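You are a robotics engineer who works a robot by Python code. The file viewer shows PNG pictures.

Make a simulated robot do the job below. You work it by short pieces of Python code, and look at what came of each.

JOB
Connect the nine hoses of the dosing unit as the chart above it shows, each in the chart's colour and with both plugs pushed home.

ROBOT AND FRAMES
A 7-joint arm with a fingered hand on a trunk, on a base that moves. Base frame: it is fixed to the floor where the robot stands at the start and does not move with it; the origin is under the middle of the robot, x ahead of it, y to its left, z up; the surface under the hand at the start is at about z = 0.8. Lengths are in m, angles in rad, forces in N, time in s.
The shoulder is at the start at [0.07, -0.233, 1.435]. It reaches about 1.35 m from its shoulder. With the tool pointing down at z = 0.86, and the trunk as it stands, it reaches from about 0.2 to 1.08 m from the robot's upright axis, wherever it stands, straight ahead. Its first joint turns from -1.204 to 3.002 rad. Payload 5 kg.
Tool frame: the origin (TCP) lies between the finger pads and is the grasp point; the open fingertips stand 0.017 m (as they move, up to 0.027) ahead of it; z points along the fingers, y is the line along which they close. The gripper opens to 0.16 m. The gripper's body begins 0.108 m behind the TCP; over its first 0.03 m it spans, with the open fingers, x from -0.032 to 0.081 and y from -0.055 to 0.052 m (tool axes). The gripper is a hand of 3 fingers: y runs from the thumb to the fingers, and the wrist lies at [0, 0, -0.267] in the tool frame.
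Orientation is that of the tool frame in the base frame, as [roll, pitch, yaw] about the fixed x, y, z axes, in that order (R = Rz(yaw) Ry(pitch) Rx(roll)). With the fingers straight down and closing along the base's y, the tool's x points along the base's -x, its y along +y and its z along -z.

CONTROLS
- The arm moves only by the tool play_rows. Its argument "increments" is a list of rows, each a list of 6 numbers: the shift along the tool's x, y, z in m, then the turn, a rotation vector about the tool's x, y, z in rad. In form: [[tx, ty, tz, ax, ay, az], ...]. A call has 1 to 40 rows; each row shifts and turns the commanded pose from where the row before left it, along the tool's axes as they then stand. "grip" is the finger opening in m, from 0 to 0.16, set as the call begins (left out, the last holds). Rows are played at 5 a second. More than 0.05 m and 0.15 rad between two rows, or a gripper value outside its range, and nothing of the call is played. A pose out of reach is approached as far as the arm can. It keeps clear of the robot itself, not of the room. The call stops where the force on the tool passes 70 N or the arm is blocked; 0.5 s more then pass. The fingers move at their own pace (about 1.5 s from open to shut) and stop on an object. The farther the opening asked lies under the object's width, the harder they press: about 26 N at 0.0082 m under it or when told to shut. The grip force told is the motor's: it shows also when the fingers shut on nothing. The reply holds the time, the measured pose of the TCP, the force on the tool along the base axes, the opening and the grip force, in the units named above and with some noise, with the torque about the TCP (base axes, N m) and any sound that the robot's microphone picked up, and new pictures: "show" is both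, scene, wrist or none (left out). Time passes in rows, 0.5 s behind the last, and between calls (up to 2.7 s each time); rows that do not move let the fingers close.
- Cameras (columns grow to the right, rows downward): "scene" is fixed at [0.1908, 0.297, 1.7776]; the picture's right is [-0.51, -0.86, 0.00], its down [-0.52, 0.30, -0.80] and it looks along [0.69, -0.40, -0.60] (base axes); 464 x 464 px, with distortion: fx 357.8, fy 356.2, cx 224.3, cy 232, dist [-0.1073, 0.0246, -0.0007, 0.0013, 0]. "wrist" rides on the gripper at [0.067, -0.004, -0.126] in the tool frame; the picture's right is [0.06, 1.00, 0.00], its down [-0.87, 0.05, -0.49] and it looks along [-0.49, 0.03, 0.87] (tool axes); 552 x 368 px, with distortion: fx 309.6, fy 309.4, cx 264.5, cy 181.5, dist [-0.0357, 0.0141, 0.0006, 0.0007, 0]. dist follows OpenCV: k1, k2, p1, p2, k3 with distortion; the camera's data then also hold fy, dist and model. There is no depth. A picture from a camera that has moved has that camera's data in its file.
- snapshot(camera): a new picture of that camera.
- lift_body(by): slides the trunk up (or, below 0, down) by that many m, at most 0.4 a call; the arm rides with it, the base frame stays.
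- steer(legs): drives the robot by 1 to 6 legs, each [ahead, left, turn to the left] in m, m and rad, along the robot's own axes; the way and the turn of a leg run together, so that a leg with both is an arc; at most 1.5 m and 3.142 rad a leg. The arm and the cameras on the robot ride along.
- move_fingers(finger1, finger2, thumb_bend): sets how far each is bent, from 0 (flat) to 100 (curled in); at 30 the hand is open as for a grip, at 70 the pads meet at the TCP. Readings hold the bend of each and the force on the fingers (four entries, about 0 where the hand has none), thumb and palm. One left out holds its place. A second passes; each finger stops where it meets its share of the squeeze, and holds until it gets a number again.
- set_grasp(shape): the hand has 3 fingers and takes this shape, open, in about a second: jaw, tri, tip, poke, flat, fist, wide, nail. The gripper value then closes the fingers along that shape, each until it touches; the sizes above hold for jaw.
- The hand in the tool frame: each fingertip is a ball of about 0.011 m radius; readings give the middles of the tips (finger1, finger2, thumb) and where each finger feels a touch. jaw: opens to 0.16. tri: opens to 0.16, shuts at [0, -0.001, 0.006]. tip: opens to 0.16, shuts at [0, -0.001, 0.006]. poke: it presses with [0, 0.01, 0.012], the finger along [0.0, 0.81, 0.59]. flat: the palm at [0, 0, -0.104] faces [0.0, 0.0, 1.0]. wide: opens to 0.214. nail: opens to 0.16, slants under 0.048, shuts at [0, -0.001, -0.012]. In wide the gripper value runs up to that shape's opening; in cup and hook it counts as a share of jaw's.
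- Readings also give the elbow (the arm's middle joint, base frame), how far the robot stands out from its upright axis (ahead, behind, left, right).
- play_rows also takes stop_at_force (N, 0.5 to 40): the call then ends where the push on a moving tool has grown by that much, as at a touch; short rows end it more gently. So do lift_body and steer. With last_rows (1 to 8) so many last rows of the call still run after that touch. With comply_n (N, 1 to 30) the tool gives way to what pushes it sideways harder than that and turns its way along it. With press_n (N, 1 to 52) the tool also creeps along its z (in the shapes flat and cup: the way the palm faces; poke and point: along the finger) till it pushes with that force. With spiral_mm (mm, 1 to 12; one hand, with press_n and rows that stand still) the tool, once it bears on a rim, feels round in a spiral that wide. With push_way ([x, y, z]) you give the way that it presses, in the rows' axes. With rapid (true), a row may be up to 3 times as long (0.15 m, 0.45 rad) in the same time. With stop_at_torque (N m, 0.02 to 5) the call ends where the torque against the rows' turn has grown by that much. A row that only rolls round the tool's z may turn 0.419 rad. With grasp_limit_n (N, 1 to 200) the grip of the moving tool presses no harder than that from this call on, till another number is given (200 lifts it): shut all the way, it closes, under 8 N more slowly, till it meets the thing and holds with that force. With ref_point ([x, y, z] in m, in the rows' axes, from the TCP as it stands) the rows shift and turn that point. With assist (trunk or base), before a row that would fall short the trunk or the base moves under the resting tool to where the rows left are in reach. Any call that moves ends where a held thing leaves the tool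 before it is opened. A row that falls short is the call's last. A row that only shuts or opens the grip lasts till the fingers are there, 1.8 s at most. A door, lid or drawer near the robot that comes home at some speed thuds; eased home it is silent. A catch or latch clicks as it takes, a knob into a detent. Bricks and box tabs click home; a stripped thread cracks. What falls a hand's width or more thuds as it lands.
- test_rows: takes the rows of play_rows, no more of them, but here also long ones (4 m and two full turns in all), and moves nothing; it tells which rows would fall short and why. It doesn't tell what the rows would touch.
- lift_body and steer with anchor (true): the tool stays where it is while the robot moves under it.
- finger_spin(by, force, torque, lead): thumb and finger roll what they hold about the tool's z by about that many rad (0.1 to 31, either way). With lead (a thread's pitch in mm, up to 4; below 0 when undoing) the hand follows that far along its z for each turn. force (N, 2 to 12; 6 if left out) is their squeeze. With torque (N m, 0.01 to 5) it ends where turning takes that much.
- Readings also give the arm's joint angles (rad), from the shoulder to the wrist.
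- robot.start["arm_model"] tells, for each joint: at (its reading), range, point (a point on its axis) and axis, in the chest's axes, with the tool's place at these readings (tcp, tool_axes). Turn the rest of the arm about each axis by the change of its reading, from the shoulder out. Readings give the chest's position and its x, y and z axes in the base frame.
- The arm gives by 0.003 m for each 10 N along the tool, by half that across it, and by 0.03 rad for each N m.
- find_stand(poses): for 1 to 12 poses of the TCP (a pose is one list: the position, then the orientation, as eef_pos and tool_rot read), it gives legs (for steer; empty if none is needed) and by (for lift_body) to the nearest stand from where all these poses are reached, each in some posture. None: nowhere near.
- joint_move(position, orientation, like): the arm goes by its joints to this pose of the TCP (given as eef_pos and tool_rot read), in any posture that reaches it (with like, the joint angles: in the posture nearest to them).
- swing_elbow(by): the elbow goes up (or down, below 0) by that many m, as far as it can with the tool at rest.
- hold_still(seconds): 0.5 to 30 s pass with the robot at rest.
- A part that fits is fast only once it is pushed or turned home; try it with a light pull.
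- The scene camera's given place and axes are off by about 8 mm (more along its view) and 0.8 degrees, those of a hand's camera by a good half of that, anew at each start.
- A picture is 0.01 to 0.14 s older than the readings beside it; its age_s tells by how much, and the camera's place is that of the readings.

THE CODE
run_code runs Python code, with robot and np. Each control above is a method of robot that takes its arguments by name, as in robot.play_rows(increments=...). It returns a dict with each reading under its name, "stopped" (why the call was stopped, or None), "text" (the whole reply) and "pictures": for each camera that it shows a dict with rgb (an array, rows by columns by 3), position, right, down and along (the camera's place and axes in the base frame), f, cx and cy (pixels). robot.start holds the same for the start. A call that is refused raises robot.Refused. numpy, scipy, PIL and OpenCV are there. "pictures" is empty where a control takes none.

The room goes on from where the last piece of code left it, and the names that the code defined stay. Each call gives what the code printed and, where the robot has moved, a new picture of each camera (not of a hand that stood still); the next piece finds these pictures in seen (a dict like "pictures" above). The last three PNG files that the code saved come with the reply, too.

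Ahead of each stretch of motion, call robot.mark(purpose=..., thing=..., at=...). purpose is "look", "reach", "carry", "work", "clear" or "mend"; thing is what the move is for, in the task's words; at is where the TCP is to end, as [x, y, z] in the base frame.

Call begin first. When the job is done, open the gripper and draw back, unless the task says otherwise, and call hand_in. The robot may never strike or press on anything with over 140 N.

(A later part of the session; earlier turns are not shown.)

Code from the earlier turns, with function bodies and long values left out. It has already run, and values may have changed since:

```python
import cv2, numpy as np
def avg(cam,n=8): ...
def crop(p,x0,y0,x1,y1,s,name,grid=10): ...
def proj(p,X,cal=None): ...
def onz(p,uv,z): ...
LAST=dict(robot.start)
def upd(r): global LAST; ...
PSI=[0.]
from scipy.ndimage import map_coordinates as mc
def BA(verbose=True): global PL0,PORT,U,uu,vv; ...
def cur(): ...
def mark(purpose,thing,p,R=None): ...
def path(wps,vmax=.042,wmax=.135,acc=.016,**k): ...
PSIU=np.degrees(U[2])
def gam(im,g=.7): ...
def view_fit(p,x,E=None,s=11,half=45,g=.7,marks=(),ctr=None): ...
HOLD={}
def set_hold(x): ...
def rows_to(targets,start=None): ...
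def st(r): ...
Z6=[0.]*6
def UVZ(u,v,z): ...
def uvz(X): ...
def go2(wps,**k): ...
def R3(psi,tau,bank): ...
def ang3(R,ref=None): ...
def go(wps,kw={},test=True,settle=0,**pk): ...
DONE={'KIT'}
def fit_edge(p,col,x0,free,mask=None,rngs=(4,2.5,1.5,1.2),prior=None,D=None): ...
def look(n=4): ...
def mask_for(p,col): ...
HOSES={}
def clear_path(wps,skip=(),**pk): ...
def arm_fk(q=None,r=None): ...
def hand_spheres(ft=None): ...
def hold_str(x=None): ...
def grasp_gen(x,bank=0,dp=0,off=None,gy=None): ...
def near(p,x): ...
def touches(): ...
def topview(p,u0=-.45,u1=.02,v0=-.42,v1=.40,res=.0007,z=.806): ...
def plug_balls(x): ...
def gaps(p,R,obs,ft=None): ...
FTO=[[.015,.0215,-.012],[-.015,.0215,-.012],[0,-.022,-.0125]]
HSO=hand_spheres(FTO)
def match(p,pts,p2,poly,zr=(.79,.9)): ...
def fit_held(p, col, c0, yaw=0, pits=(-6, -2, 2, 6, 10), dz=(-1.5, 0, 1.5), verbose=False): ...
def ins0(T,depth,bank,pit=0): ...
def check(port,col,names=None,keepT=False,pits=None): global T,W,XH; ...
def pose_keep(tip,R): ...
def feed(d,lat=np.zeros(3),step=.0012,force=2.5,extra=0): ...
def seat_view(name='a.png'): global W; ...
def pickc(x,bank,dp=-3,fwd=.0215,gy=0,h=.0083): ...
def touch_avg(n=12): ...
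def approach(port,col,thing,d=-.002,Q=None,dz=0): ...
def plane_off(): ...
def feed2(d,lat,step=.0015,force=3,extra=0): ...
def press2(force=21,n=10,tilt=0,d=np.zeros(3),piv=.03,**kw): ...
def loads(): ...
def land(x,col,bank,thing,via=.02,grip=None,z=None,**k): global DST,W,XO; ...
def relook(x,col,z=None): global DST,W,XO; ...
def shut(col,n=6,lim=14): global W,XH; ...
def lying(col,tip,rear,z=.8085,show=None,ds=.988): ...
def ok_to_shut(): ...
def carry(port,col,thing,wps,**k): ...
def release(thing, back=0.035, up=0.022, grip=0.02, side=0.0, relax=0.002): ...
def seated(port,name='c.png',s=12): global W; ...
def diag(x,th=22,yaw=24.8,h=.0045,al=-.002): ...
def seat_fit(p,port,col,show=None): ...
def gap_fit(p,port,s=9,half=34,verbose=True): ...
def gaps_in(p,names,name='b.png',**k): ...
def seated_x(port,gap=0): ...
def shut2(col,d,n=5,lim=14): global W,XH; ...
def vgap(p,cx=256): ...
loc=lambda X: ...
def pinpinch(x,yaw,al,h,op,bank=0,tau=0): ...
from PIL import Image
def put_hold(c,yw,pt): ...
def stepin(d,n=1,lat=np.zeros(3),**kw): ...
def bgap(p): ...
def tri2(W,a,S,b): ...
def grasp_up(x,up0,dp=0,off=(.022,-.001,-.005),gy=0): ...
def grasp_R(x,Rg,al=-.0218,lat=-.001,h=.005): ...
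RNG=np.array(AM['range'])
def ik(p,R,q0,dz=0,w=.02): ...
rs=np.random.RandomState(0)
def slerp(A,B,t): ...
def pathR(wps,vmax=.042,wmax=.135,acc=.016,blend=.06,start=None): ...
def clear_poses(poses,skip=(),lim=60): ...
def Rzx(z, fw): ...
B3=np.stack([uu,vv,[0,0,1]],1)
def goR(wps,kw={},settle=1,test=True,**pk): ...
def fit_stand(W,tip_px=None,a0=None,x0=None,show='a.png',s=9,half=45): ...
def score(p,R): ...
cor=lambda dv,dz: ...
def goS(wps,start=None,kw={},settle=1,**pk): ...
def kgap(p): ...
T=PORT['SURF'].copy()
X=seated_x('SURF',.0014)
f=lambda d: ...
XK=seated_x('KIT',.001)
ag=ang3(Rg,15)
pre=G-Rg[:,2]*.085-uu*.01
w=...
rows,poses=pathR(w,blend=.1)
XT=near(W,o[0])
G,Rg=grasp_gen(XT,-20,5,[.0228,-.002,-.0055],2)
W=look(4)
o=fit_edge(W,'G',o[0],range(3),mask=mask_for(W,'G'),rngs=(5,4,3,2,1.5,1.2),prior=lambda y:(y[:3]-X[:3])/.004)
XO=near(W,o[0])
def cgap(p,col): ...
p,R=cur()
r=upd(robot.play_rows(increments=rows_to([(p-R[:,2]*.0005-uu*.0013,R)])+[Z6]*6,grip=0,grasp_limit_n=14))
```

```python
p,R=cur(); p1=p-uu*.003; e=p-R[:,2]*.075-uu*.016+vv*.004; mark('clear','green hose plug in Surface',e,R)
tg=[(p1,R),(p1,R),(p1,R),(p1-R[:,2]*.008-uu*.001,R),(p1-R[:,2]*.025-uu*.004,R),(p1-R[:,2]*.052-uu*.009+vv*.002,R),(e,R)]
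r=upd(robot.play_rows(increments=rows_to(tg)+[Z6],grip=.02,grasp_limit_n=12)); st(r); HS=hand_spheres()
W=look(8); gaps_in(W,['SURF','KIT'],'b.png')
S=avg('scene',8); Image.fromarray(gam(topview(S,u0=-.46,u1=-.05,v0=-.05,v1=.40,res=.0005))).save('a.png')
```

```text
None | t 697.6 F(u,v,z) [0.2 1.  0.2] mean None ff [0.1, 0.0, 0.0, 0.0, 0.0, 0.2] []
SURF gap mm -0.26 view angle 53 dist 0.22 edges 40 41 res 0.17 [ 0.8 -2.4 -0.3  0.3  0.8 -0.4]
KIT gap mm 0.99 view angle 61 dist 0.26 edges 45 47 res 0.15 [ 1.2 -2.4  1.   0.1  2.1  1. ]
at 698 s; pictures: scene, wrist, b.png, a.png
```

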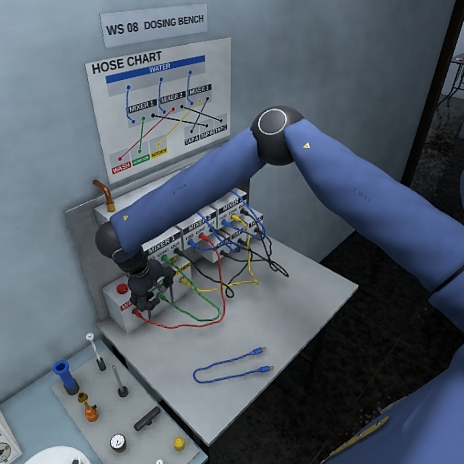

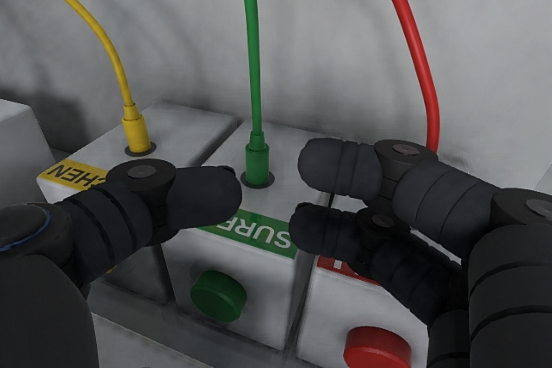

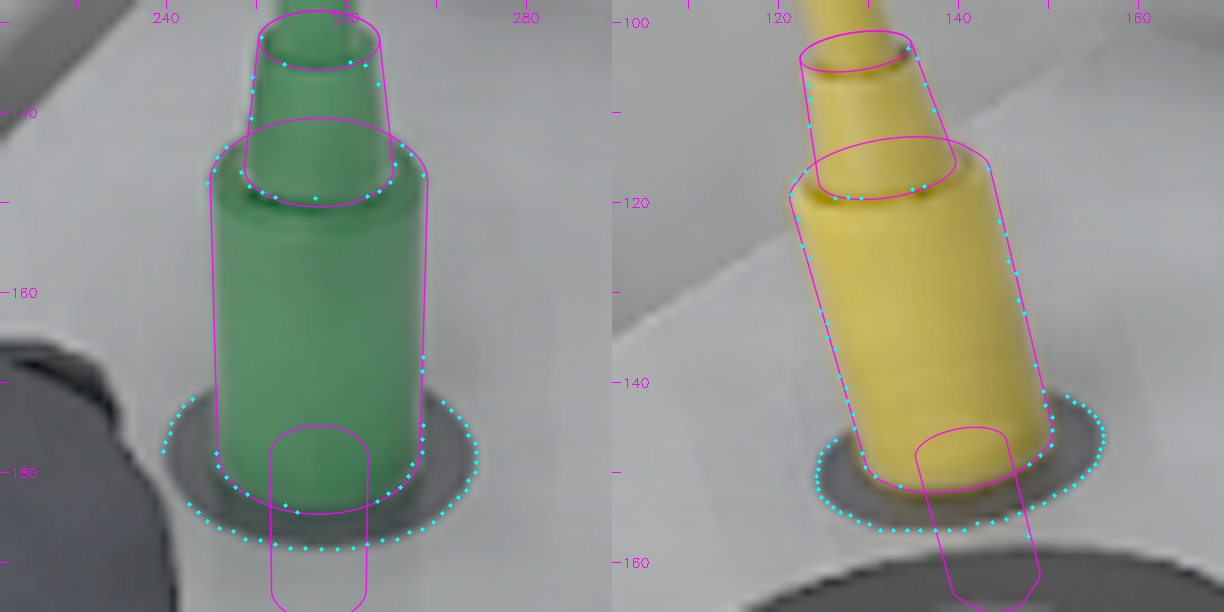

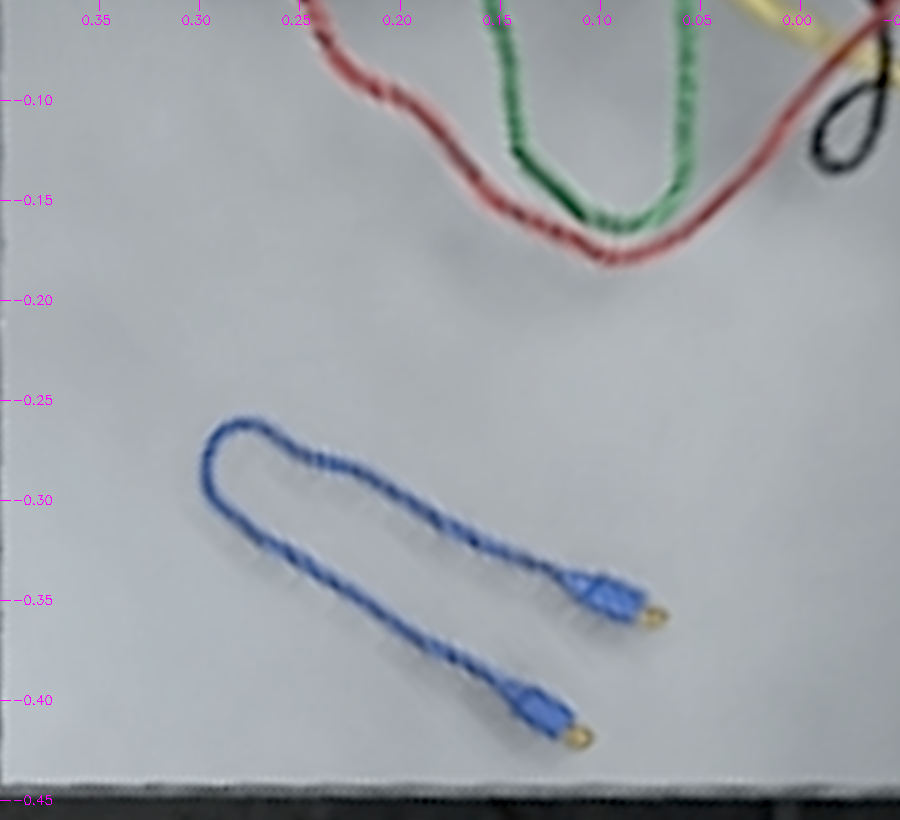

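```python
HOSES.pop('B3',None); HS=HSO
Xo=np.r_[UVZ(-.4045,.131,.8085),np.radians(PSIU-123.7),-.04]; Xi=np.r_[UVZ(-.349,.094,.8085),np.radians(PSIU-114),-.04]
PSI[0]=14
for nm,x in(('outer',Xo),('inner',Xi)):
    for bank in(2,):
        G,Rg=pickc(x,bank,h=.0072,dp=-1.5,fwd=.0218); a=ang3(Rg,-100); p,R=cur()
        wps=[(p-R[:,2]*.03-uu*.06+vv*.02,5,6,-16),(UVZ(-.28,.25,.98),-45,4,-6),(G+[0,0,.075],)+a,(G,)+a]
        rows,poses=path(wps); print(nm,np.round(a,1),len(rows),robot.test_rows(increments=rows)['text'].split('\n')[0][:250],clear_poses(poses))
```

```text
outer [-108.1   -0.8    2. ] 21 would fall short: row 15, 16, 17, 18 (row 15: joint 5, 7 at its end (1 is at the shoulder); short by 0.021 m and 0.14 rad; another posture of the arm reaches the last pose; with assist the robot looks for a place from which the rows are in reach) {'table': (4, 'th', 20), 'unit': (32, 'f2-WASH', 0), 'plugs': (17, 'th-M1C', 0), 'grn': (17, 'th', 0)}
inner [-98.4  -0.8   2. ] 20 would fall short: row 16, 17 (row 16: joint 5, 7 at its end (1 is at the shoulder); short by 0.025 m and 0.122 rad; another posture of the arm reaches the last pose; with assist the robot looks for a place from which the rows are in reach) {'table': (4, 'th', 19), 'unit': (32, 'f2-WASH', 0), 'plugs': (17, 'th-M1C', 0), 'grn': (17, 'th', 0)}
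at 698 s; pictures: scene, wrist
```

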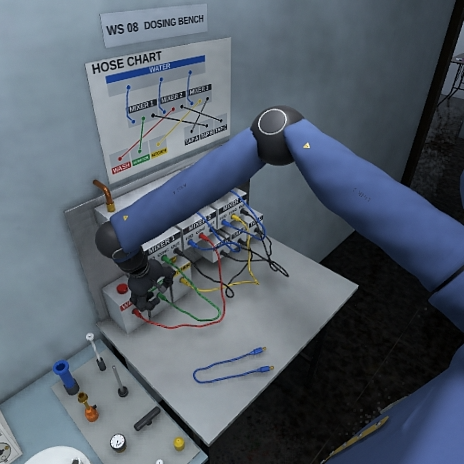

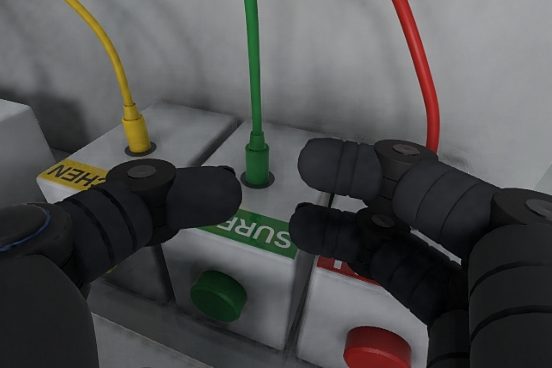

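```python
for nm,x in(('outer',Xo),('inner',Xi)):
    G,Rg=pickc(x,2,h=.0072,dp=-1.5,fwd=.0218); sol=[]
    for i in range(40):
        q,e=ik(G,Rg,rs.uniform(RNG[:,0],RNG[:,1]),w=.003)
        if e<.01: sol.append(q)
    print(nm)
    for q in sorted(sol,key=lambda q:(q[6]>0,q[2]))[::2]:
        J,_=arm_fk(q); print(q.round(2),'elbow',J[3].round(2),'margin',np.minimum(q-RNG[:,0],RNG[:,1]-q).min().round(2))
    a=ang3(Rg,-100); p,R=cur()
    for k in(dict(vmax=.042,wmax=.135),dict(vmax=.035,wmax=.1)):
        wps=[(p-R[:,2]*.03-uu*.06+vv*.02,8,6,-16),(UVZ(-.28,.23,.96),-25,4,-6),(G+[0,0,.075],a[0]+8,a[1],a[2]),(G+[0,0,.04],)+a,(G,)+a]
        rows,poses=path(wps,**k); print(len(rows),robot.test_rows(increments=rows)['text'].split('\n')[0][:150])
print(LAST['joint angles'],LAST['chest position'])
```

```text
outer
[ 1.88  0.22 -2.55  2.19 -0.65 -0.23 -2.68] elbow [ 0.72 -0.33  1.5 ] margin 0.02
[ 1.36  0.57 -1.82  2.16 -1.36 -0.38 -2.82] elbow [ 0.66 -0.5   1.25] margin 0.11
[ 1.28  0.58 -1.71  2.15 -1.45 -0.41 -2.83] elbow [ 0.65 -0.51  1.22] margin 0.02
21 would fall short: row 15, 16, 17, 18, 19 (row 15: joint 5, 7 at its end (1 is at the shoulder); short by 0.008 m and 0.07 rad; another posture of the 
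26 would fall short: row 19, 20, 21, 22, 23, 24 (row 19: joint 5, 7 at its end (1 is at the shoulder); short by 0.008 m and 0.07 rad; another posture of 
inner
[ 1.87  0.3  -2.52  2.09 -0.67 -0.15 -2.98] elbow [ 0.71 -0.37  1.5 ] margin 0.02
[ 1.87  0.3  -2.52  2.09 -0.67 -0.15 -2.98] elbow [ 0.71 -0.37  1.5 ] margin 0.02
20 would fall short: row 17 (row 17: joint 5, 7 at its end (1 is at the shoulder); short by 0.017 m and 0.122 rad; another posture of the arm reaches the
25 would fall short: row 21, 22, 23 (row 21: joint 5, 7 at its end (1 is at the shoulder); short by 0.006 m and 0.052 rad; another posture of the arm rea
[1.866, -0.103, -2.22, 1.428, -1.229, 0.122, 1.215] [0.1195, -0.0006, 1.3649]
at 698 s; pictures: scene, wrist
```

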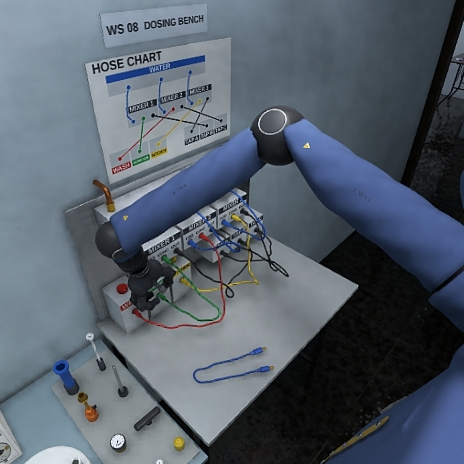

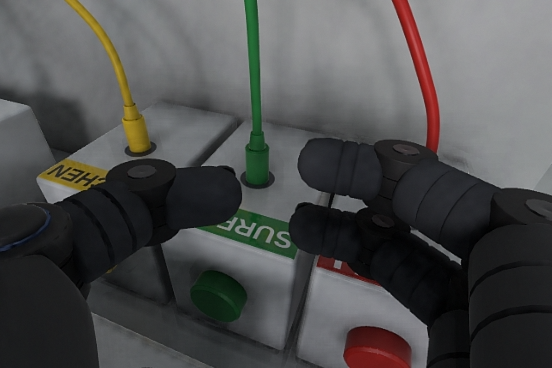

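```python
G,Rg=pickc(Xo,2,h=.0072,dp=-1.5,fwd=.0218); a=ang3(Rg,250); p,R=cur(); PSI[0]=14
wps=[(p-R[:,2]*.025-uu*.06+vv*.02,30,5,-12),(UVZ(-.25,.24,.97),110,0,0),(UVZ(-.36,.17,.92),205,0,0),(G+[0,0,.055],)+a]
rows,poses=path(wps); print(np.round(a,1),len(rows),clear_poses(poses))
t=robot.test_rows(increments=rows[:39]+rows_to([(G,Rg)],start=poses[min(38,len(poses)-1)])); print(t['text'][:200])
if t['text'].startswith('every row'):
    mark('reach','last blue hose, first plug',G,Rg); r=go2(wps,settle=1); print(LAST['joint angles'])
    W=look(4); Image.fromarray(gam(W['rgb'])).resize((1104,736),Image.LANCZOS).save('a.png')
```

```text
[251.9  -0.8   2. ] 34 {'table': (59, 'th', 33), 'unit': (33, 'f2-WASH', 0), 'plugs': (13, 'th-M1C', 0), 'grn': (15, 'th', 0), 'red': (59, 'f2', 0)}
every row is in reach
fingertips at the last pose, as now bent (base frame): [[0.667, -0.077, 0.816], [0.656, -0.105, 0.817], [0.621, -0.078, 0.816]]
35 rows; err mm [-4.  -0.2  0.4] ang [251.9  -0.6   2. ] | None t 704.7 F [-0.3, 0.8, -0.1] ff [0.0, 0.0, 0.0, 0.0, 0.1, 0.0] 
[1.787, 0.41, -2.227, 2.251, -1.007, -0.22, -2.672]
at 705 s; pictures: scene, wrist, a.png
```

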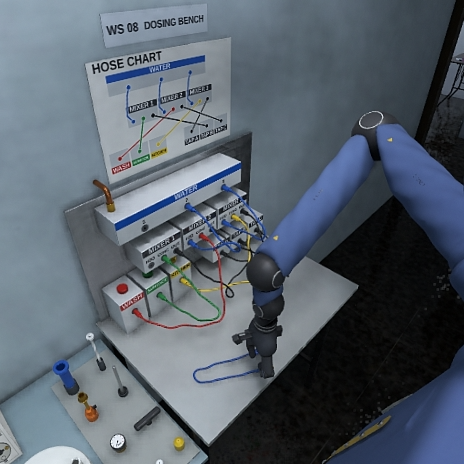

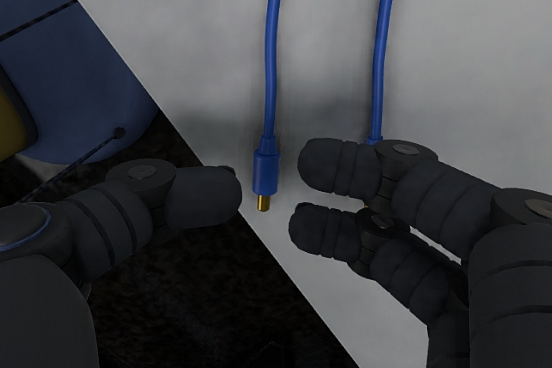

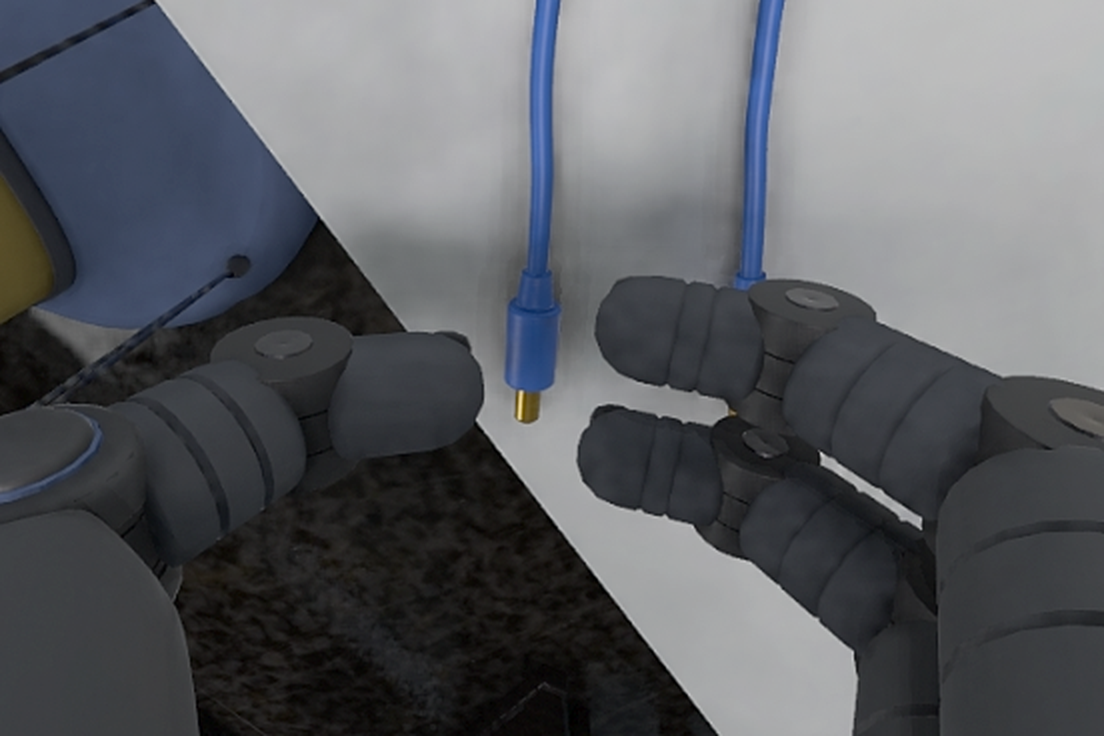

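```python
X=lying('B',(263,209),(268.5,136),show='b.png')
G,Rg=pickc(X,2,h=.0072,dp=-1.5,fwd=.0218); print(gaps(G,Rg,{'inner':plug_balls(Xi)},FTO))
land(X,'B',2,'last blue hose, first plug',h=.0072,dp=-1.5,fwd=.0218); print(ok_to_shut())
```

```text
B [-0.4062  0.1305  0.808 ] rel -124.1 pitch 0.8 scale 0.988 fit 0.2 56 60
{'inner': (np.float64(6.7), 'f2'), 'table': (np.float64(2.6), 'th')}
7 rows; err mm [ 2.1  0.9 -1.4] ang [251.9   1.9   2.2] | None t 706.5 F [0.0, 0.1, 0.1] ff [0.0, 0.1, 0.0, 0.1, 0.0, 0.0] 
fit 100.5 0.17 84 93 hold (array([22.4, -2.4, -4.4]), array([-0.1,  1.3]))
on the table: scale 0.994 [-0.406   0.131   0.8078] pitch 0.2 (array([23. , -2.4, -5.1]), array([-0.1,  1.3])) {'rear': [-37.5, 22.9, 4.3], 'front': [-8.2, 22.4, 5.5], 'thumb': [-23.1, -20.5, 5.6]}
h at thumb 5.6
True
at 707 s; pictures: scene, wrist, b.png, a.png
```

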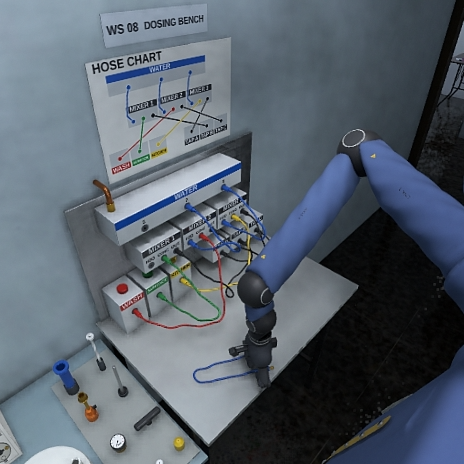

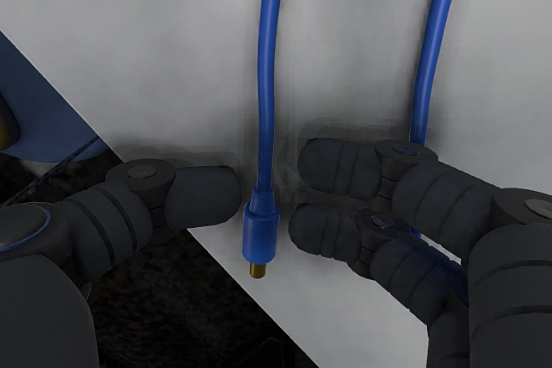

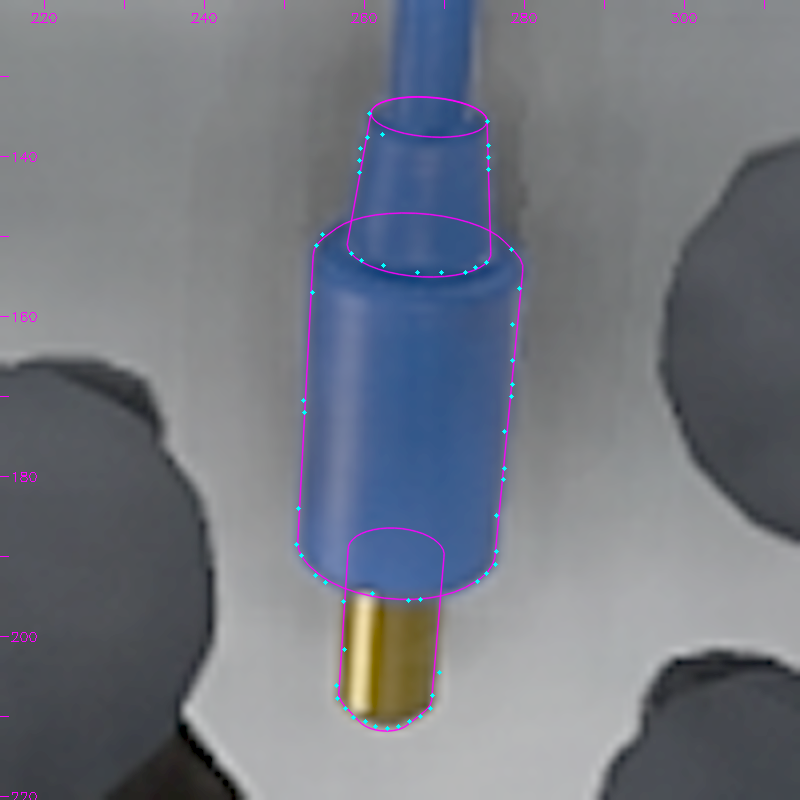

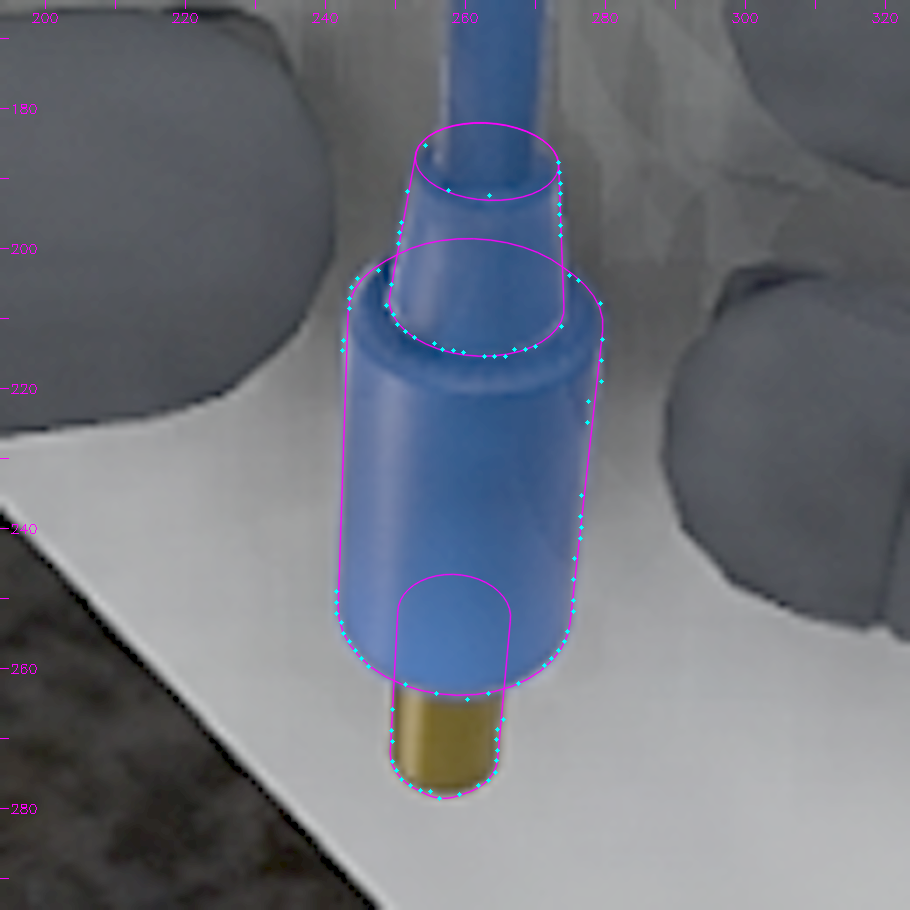

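```python
DS=DST-.008; shut('B',n=6)
```

```text
None | t 709.1 F(u,v,z) [-0.3 -0.1  3.1] mean [-0.01, -0.01, 0.68] ff [0.1, 4.0, 0.0, 0.0, 5.4, 0.0] []
[[0.0149, 0.0098, -0.0121], [-0.0148, 0.0121, -0.0113], [0.0005, -0.0147, -0.0129]] 0.0031 5.0 [None, [-0.0135, 0.0039, -0.0086], [-0.0019, -0.0064, -0.0083]]
fit 17.0 0.09 17 21 hold (array([23.6, -2.9, -5.8]), array([-0.5,  4.5]))
at 709 s; pictures: scene, wrist, a.png
```

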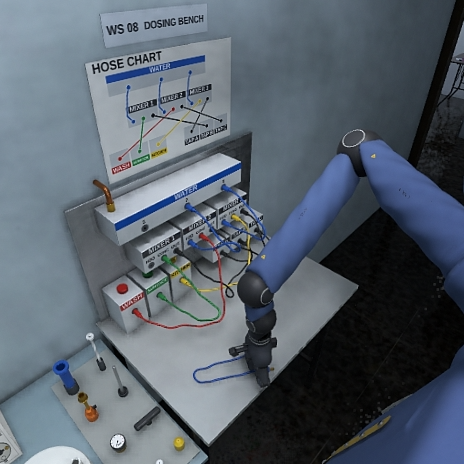

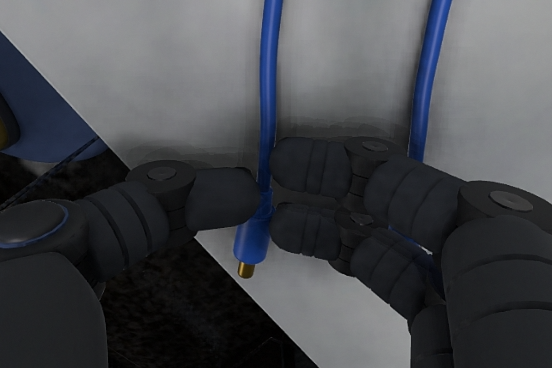

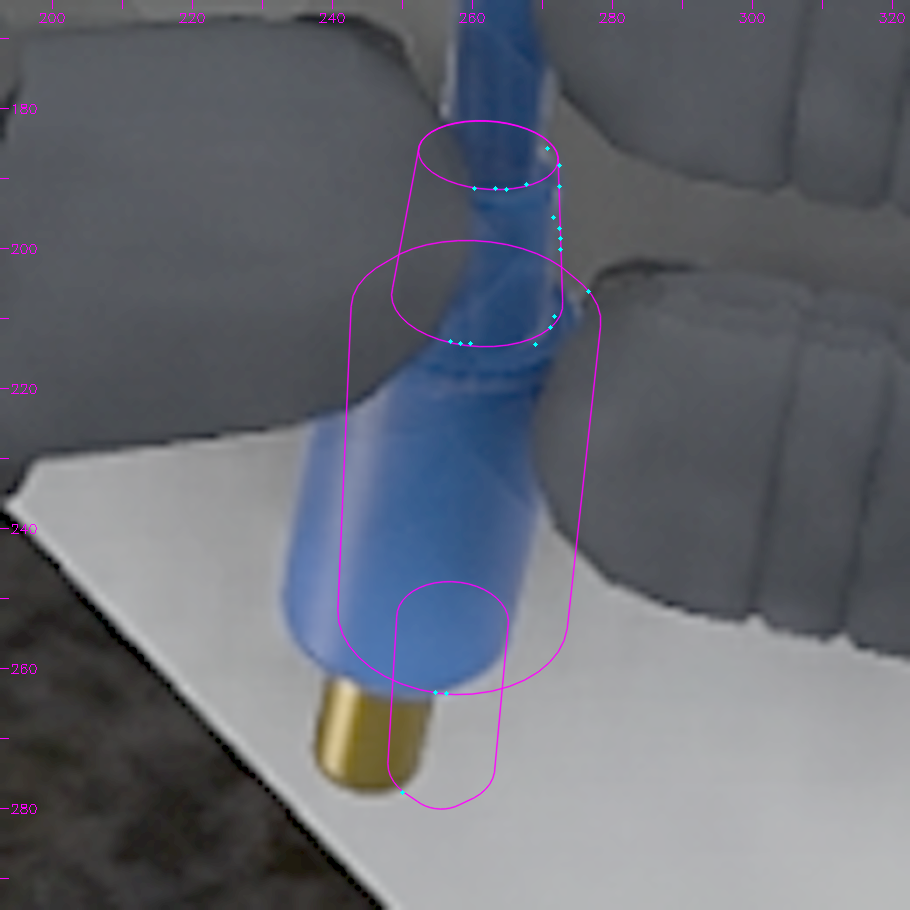

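```python
XH=fit_held(W,'B',[22.8,-5.5,-5],-7,pits=(-2,1,4),dz=(-1,0,1)); set_hold(near(W,XH[0])); HS=hand_spheres()
T=PORT['M1H']+[0,0,.001]-vv*.0004; q,Q=ins0(T,-.009,-12,1.5)
p,R=cur(); a0=ang3(R,252); PSI[0]=a0[0]
wps=[(p+[0,0,.06],)+a0,(UVZ(-.385,.19,1.06),225,2,1),(UVZ(-.385,.22,1.14),150,3,0),(UVZ(-.37,.24,1.14),70,3,0),(UVZ(-.33,.25,1.12),25,3,-3)]
rows,poses=path(wps,vmax=.036); print(len(rows),clear_poses(poses),robot.test_rows(increments=rows[:40])['text'][:100])
mark('carry','blue hose plug to Mixer 1 H2O',q,Q)
r=go(wps,vmax=.036,settle=1); print(r['fingertips'],r.get('touch'))
W=look(3); XH=fit_held(W,'B',[22,-3.5,-5.5],-2,pits=(-4,-1,2,5,8),dz=(-1,0,1)); set_hold(near(W,XH[0])); Image.fromarray(view_fit(W,XH[0],XH[1],s=7,half=62,g=.5)).save('b.png')
S=avg('scene',6); crop(gam(S['rgb']),120,270,300,450,5,'a.png')
```

```text
fit 83.5 0.19 63 66 hold (array([22.6, -5.3, -3.9]), array([-6.7,  0.4]))
35 {'table': (13, 'th', 0)} every row is in reach
fingertips at the last pose, as now bent (base frame): [[0.66, 0.033, 1.119], 
36 rows; err mm [-0.9  1.3  0.4] ang [24.9  2.8 -3. ] | None t 716.5 F [0.0, 0.6, -0.7] ff [0.0, 8.0, 0.1, 0.0, 11.0, 0.0] 
[[0.0148, 0.0079, -0.0118], [-0.0155, 0.0111, -0.0122], [-0.0007, -0.014, -0.0138]] [None, [-0.0137, 0.0035, -0.0079], [-0.0047, -0.0066, -0.0047]]
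fit 77.0 0.14 55 59 hold (array([22.2, -5.5, -4.1]), array([-7.7,  2.1]))
at 718 s; pictures: scene, wrist, b.png, a.png
```

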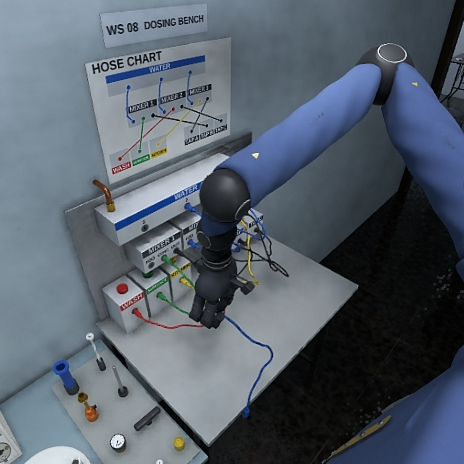

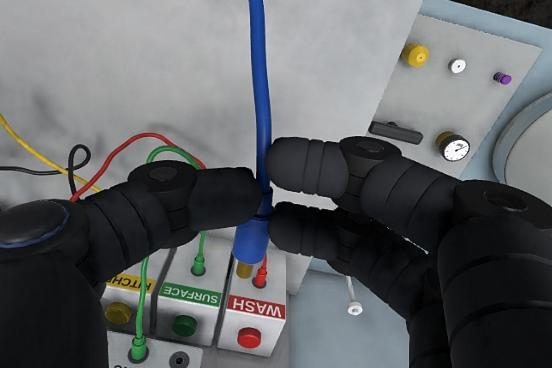

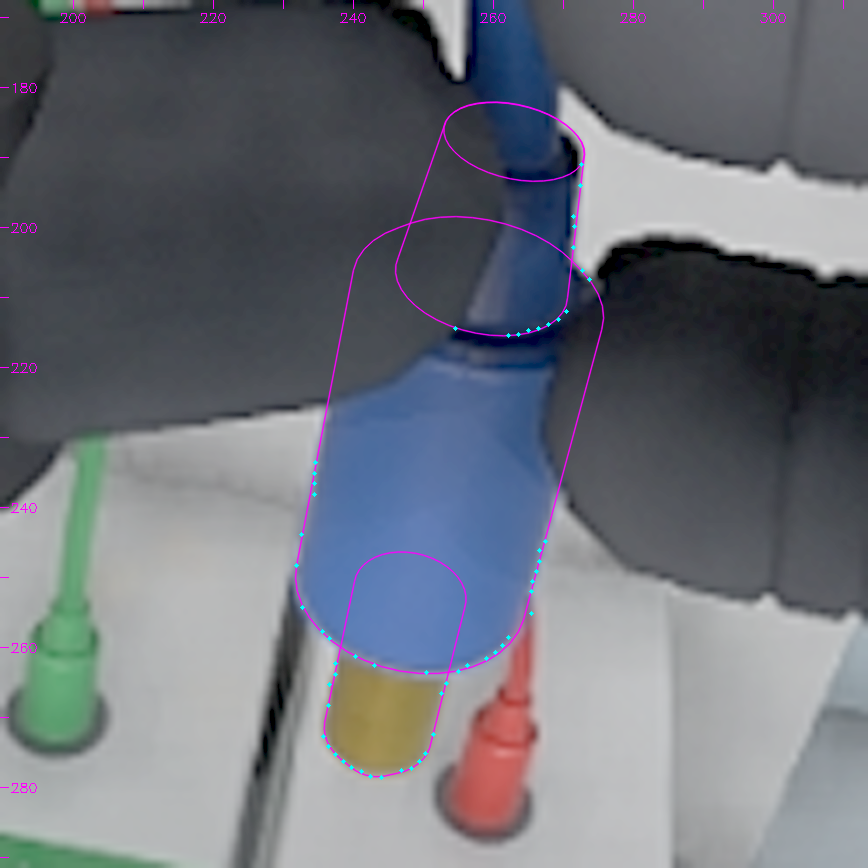

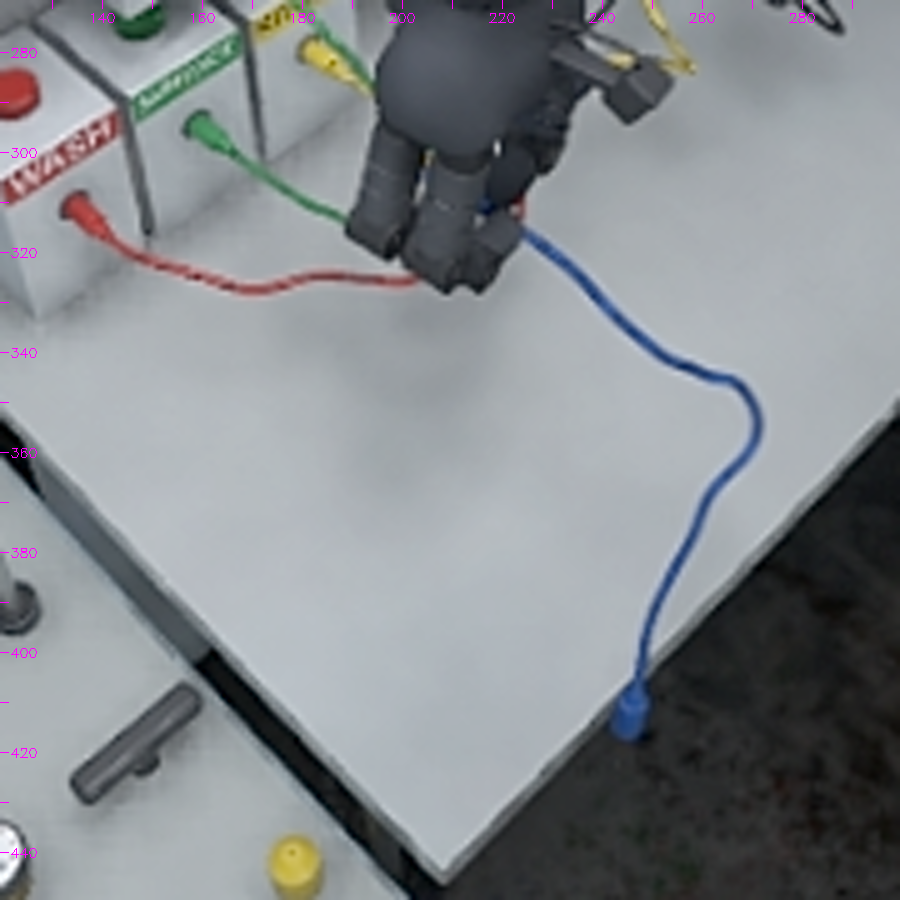

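```python
S=avg('scene',8); crop(gam(S['rgb'],.55),215,380,275,440,14,'a.png')
for px in[(271,354),(247,406),(245,418)]: print(px,[uvz(onz(S,[px],z)).tolist() for z in(1.05,1.0,.95,.9,.85,.8,.77)])
```

```text
(271, 354) [[-0.4734, 0.2148, 1.05], [-0.4559, 0.1861, 1.0], [-0.4385, 0.1574, 0.95], [-0.4211, 0.1286, 0.9], [-0.4036, 0.0999, 0.85], [-0.3862, 0.0711, 0.8], [-0.3758, 0.0539, 0.77]]
(247, 406) [[-0.5165, 0.3485, 1.05], [-0.5021, 0.3289, 1.0], [-0.4876, 0.3094, 0.95], [-0.4731, 0.2898, 0.9], [-0.4586, 0.2702, 0.85], [-0.4442, 0.2506, 0.8], [-0.4355, 0.2389, 0.77]]
(245, 418) [[-0.5305, 0.3705, 1.05], [-0.517, 0.3524, 1.0], [-0.5035, 0.3344, 0.95], [-0.49, 0.3163, 0.9], [-0.4765, 0.2982, 0.85], [-0.463, 0.2802, 0.8], [-0.4549, 0.2693, 0.77]]
at 722 s; pictures: a.png
```

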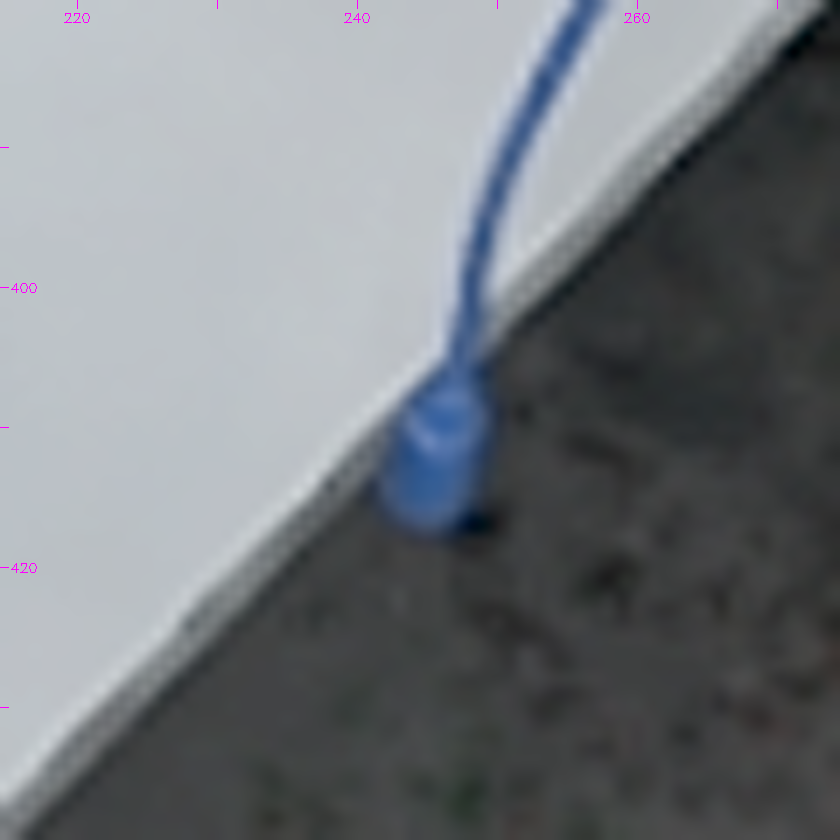

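```python
HS=hand_spheres()
for b in(-6,-12,-18):
    q_,Q_=ins0(T,.0157,b,2.5); print(b,np.round(ang3(Q_,15),1),clear_poses([(q_,Q_)],lim=30))
q,Q=ins0(T,-.009,-10,2.5); a=ang3(Q,15)
wps=[(UVZ(-.265,.25,1.135),24,3,-5),(UVZ(-.225,.245,1.035),)+a,(q-uu*.03,)+a,(q,)+a]
carry('M1H','B','blue hose plug to Mixer 1 H2O',wps)
S=avg('scene',6); crop(gam(S['rgb']),110,240,290,420,5,'b.png')
```

```text
-6 [23.4  2.5 -6.3] {'unit': (4, 'palm-water', 0), 'plugs': (3, 'th-M1C', 0), 'grn': (7, 'th', 0)}
-12 [ 23.6   1.7 -12.2] {'unit': (4, 'palm-water', 0), 'plugs': (7, 'th-M1C', 0), 'grn': (11, 'th', 0)}
-18 [ 23.8   0.8 -18.2] {'unit': (5, 'palm-water', 0), 'plugs': (11, 'th-M1C', 0), 'grn': (15, 'th', 0)}
(11, {'table': (217, 'f1', 8), 'unit': (29, 'palm-water', 10), 'plugs': (10, 'th-M1C', 10), 'blue': (98, 'th', 7), 'K2': (54, 'th', 10), 'grn': (15, 'th', 10), 'K1': (303, 'th', 10), 'red': (141, 'f2', 10), 'yel': (163, 'th', 10), 'K3': (199, 'th', 9), 'B1': (257, 'th', 9)})
12 rows; err mm [ 1.1 -0.4  1. ] ang [ 23.6   1.7 -10.3] | None t 724.3 F [0.3, -1.3, -0.4] ff [0.0, 8.2, 0.1, 0.0, 10.6, 0.0] 
[[0.0148, 0.0079, -0.0118], [-0.0155, 0.0111, -0.0122], [-0.0007, -0.014, -0.0138]] [None, [-0.0142, 0.0042, -0.0075], [-0.0053, -0.0061, -0.006]]
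fit 79.5 0.2 61 68 hold (array([22.3, -5.7, -4.3]), array([-7.4,  2.4]))
ports [('M1H', array([0.7, 4.4]), 1.022, 42)] offset u,v,z [-0.1  1.   2.6]
tip err (array([-7.8, -2.1, -0.9]), array([0.8, 2.4])) {'rear': [-38.3, 9.3, 2.8], 'front': [-8.7, 16.4, 2.2], 'thumb': [-20.1, -9.7, 8.4]}
forearm [-0.1077  0.2874  1.3695] [1.937, 0.044, -2.138, 1.475, -1.199, 0.286, 0.972]
at 725 s; pictures: scene, wrist, a.png, b.png
```

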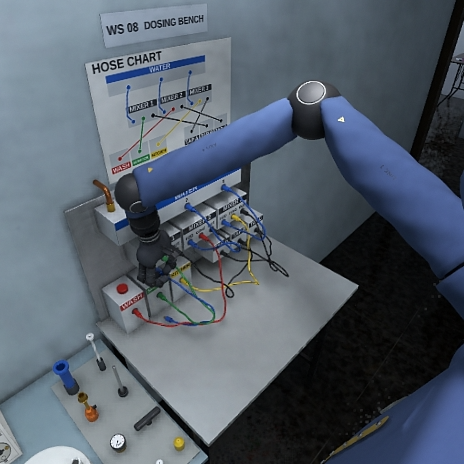

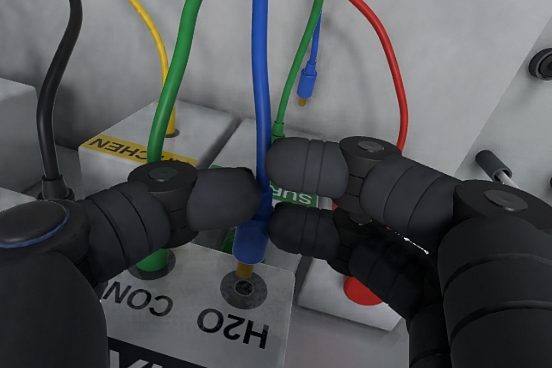

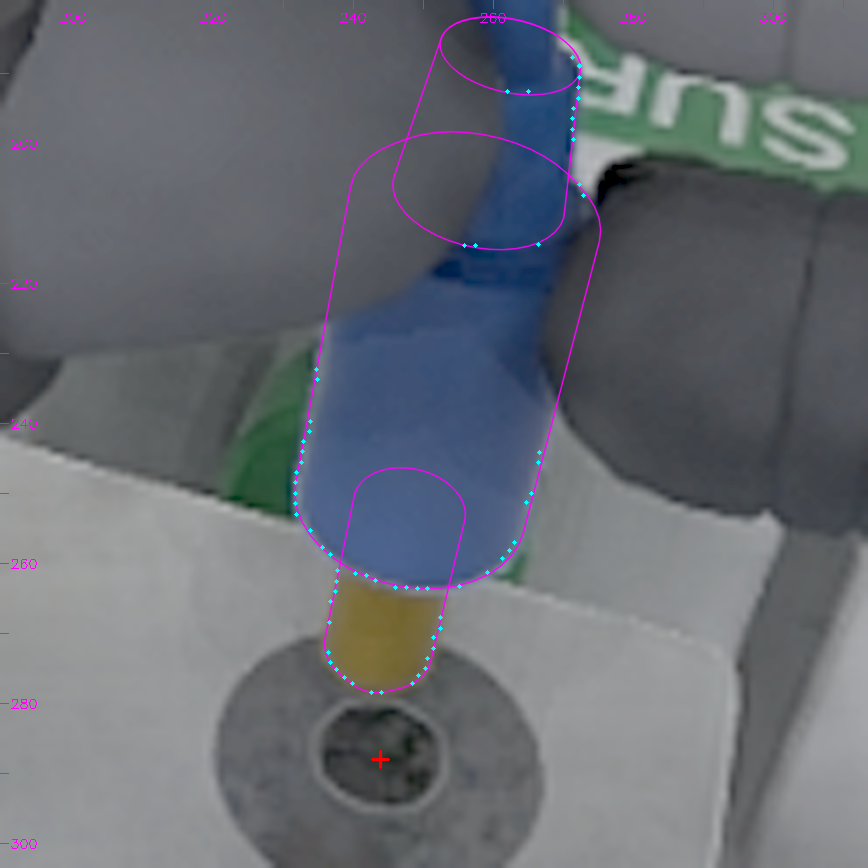

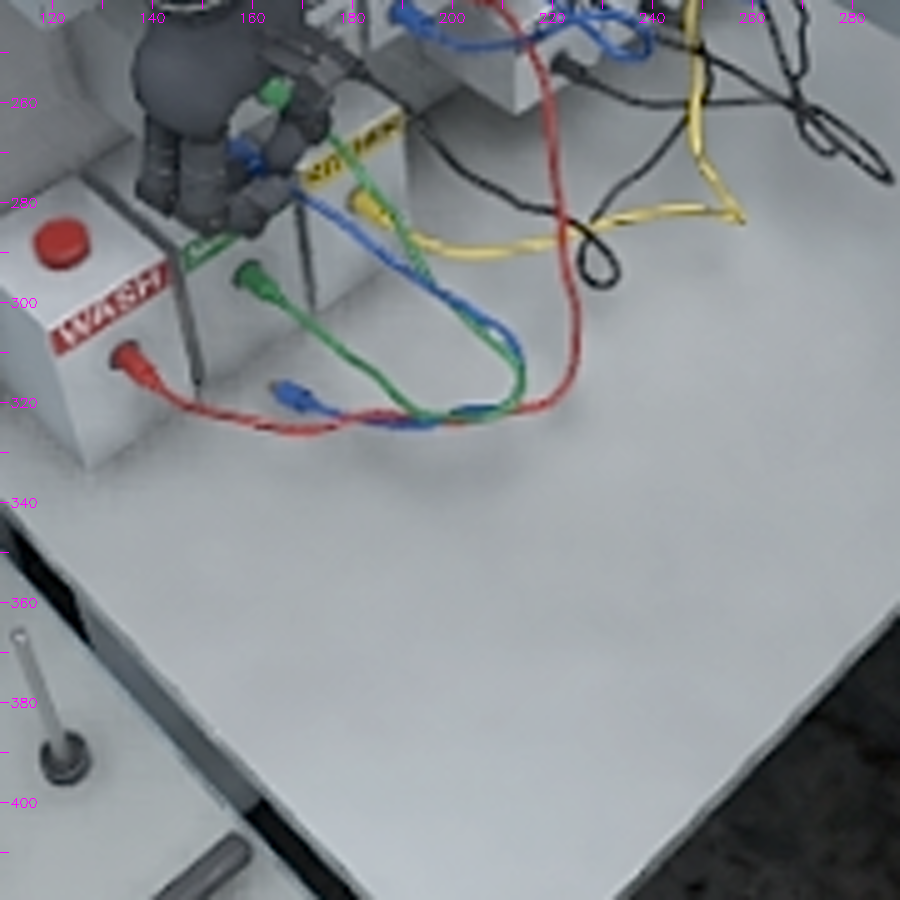

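```python
S=avg('scene',6); Xf,e=tri2(W,(302,104),S,(162,316)); print('free tip',uvz(Xf),e)
HOLD0=dict(HOLD); DONE.add('W1'); HOSES['B3']=[(-.04,.21,1.171),(-.1,.21,1.155),(-.17,.21,1.125),(-.21,.21,1.09)]
qn=np.array(LAST['joint angles'])
for pt in(0,-10):
    put_hold([21,-3.5,-6],-2,pt)
    for b in(-20,-25,-30,-35,-40,-50,-60):
        q_,Q_=ins0(T,.0157,b,1); sol=[]
        for i in range(8):
            qq,e=ik(q_,Q_,qn if i==0 else rs.uniform(RNG[:,0],RNG[:,1]),w=.004)
            if e<.01: sol.append((np.minimum(qq-RNG[:,0],RNG[:,1]-qq).min(),qq))
        s_=max(sol,key=lambda s:s[0]) if sol else None
        print(pt,b,f(clear_poses([(q_,Q_)],lim=25)),None if s_ is None else (round(s_[0],2),s_[1].round(2)))
DONE.discard('W1'); HOSES.pop('B3'); HOLD.update(HOLD0)
```

```text
free tip [-0.0316  0.2149  0.8087] 0.0051243256193978124
0 -20 {'unit': (6, 'palm-water'), 'plugs': (-8, 'palm-W1'), 'grn': (20, 'th'), 'B3': (-7, 'palm')} (np.float64(0.17), array([ 1.93, -0.09, -2.2 ,  1.34, -1.29,  0.28,  1.02]))
0 -25 {'unit': (7, 'palm-water'), 'plugs': (2, 'palm-W1'), 'grn': (24, 'th'), 'B3': (4, 'palm')} (np.float64(0.13), array([ 1.93, -0.15, -2.24,  1.31, -1.34,  0.27,  1.02]))
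0 -30 {'unit': (7, 'palm-water'), 'plugs': (13, 'palm-W1'), 'B3': (15, 'palm')} (np.float64(0.12), array([ 1.95, -0.22, -2.32,  1.28, -1.34,  0.31,  1.04]))
0 -35 {'unit': (8, 'palm-water'), 'plugs': (24, 'palm-W1')} (np.float64(0.03), array([ 1.92, -0.26, -2.31,  1.23, -1.43,  0.27,  1.01]))
0 -40 {'unit': (8, 'f2-M1')} (np.float64(0.02), array([ 1.92, -0.34, -2.4 ,  1.2 , -1.45,  0.3 ,  1.01]))
0 -50 {'unit': (8, 'f2-M1')} None
0 -60 {'unit': (8, 'f2-M1')} None
-10 -20 {'unit': (10, 'f2-M1'), 'plugs': (-3, 'palm-W1'), 'grn': (16, 'th'), 'B3': (-9, 'palm')} (np.float64(0.28), array([ 1.96, -0.03, -2.2 ,  1.5 , -1.19,  0.08,  1.14]))
-10 -25 {'unit': (10, 'f2-M1'), 'plugs': (6, 'palm-W1'), 'grn': (19, 'th'), 'B3': (1, 'palm')} (np.float64(0.21), array([ 1.95, -0.09, -2.22,  1.47, -1.25,  0.07,  1.13]))
-10 -30 {'unit': (10, 'f2-M1'), 'plugs': (16, 'palm-W1'), 'grn': (23, 'th'), 'B3': (11, 'palm')} (np.float64(0.17), array([ 1.95, -0.15, -2.25,  1.45, -1.3 ,  0.07,  1.14]))
-10 -35 {'unit': (10, 'f2-M1'), 'plugs': (23, 'th-M1C'), 'B3': (22, 'palm')} (np.float64(0.12), array([ 1.95, -0.2 , -2.29,  1.41, -1.35,  0.07,  1.13]))
-10 -40 {'unit': (10, 'f2-M1')} (np.float64(0.08), array([ 1.94, -0.26, -2.33,  1.38, -1.39,  0.08,  1.13]))
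-10 -50 {'unit': (10, 'f2-M1')} None
-10 -60 {'unit': (10, 'f2-M1')} None
at 725 s; pictures: none, as the robot has not moved
```

```python
HS=hand_spheres(); T=PORT['W1']+[0,0,.0012]+vv*.0003
q_,Q_=ins0(T,.0157,-3,1.2); print(np.round(ang3(Q_,15),1),clear_poses([(q_,Q_)],lim=30))
q,Q=ins0(T,-.009,-3,1.2); a=ang3(Q,15); p,R=cur(); a0=ang3(R,20)
wps=[(UVZ(-.21,.23,1.05),)+a0,(UVZ(-.2,.225,1.175),)+a,(q-uu*.04,)+a,(q,)+a]
cp=clear_path(wps); print(cp)
mark('mend','blue hose plug to Water 1',q,Q); r=go(wps,vmax=.03,settle=2); print(r['fingertips'],r.get('touch'))
if not r['stopped']: check('W1','B')
S=avg('scene',6); crop(gam(S['rgb']),110,200,290,400,5,'b.png')
```

```text
[23.1  1.4 -3.1] {'unit': (12, 'th-water', 0)}
(12, {'table': (219, 'f1', 0), 'unit': (37, 'th-water', 11), 'plugs': (16, 'th-M1C', 0), 'blue': (99, 'th', 11), 'K2': (59, 'th', 0), 'grn': (21, 'th', 0), 'K1': (306, 'th', 0), 'red': (144, 'f2', 0), 'yel': (167, 'th', 0), 'K3': (201, 'th', 0), 'B1': (250, 'th', 10)})
17 rows; err mm [-0.3 -1.2 -1.8] ang [23.3  1.4 -3.1] | None t 728.1 F [-0.3, 0.3, -0.4] ff [0.1, 8.0, 0.0, 0.0, 10.7, 0.0] 
[[0.0148, 0.0079, -0.0118], [-0.0155, 0.0111, -0.0122], [-0.0007, -0.014, -0.0138]] [None, [-0.0133, 0.0039, -0.0078], [-0.0049, -0.0062, -0.0053]]
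fit 83.5 0.15 59 62 hold (array([23.7, -5.4, -5.6]), array([-8. ,  3.2]))
ports [('W1', array([-2.7,  5.1]), 1.013, 44), ('M1H', array([-0.9,  1.3]), 1.01, 16)] offset u,v,z [ 0.9 -0.9  2.7]
tip err (array([-9.2,  0.2, -4.2]), array([-0.4,  2. ])) {'rear': [-39.6, 8.2, 5.8], 'front': [-10.0, 15.6, 5.8], 'thumb': [-21.2, -11.2, 8.7]}
at 730 s; pictures: scene, wrist, a.png, b.png
```

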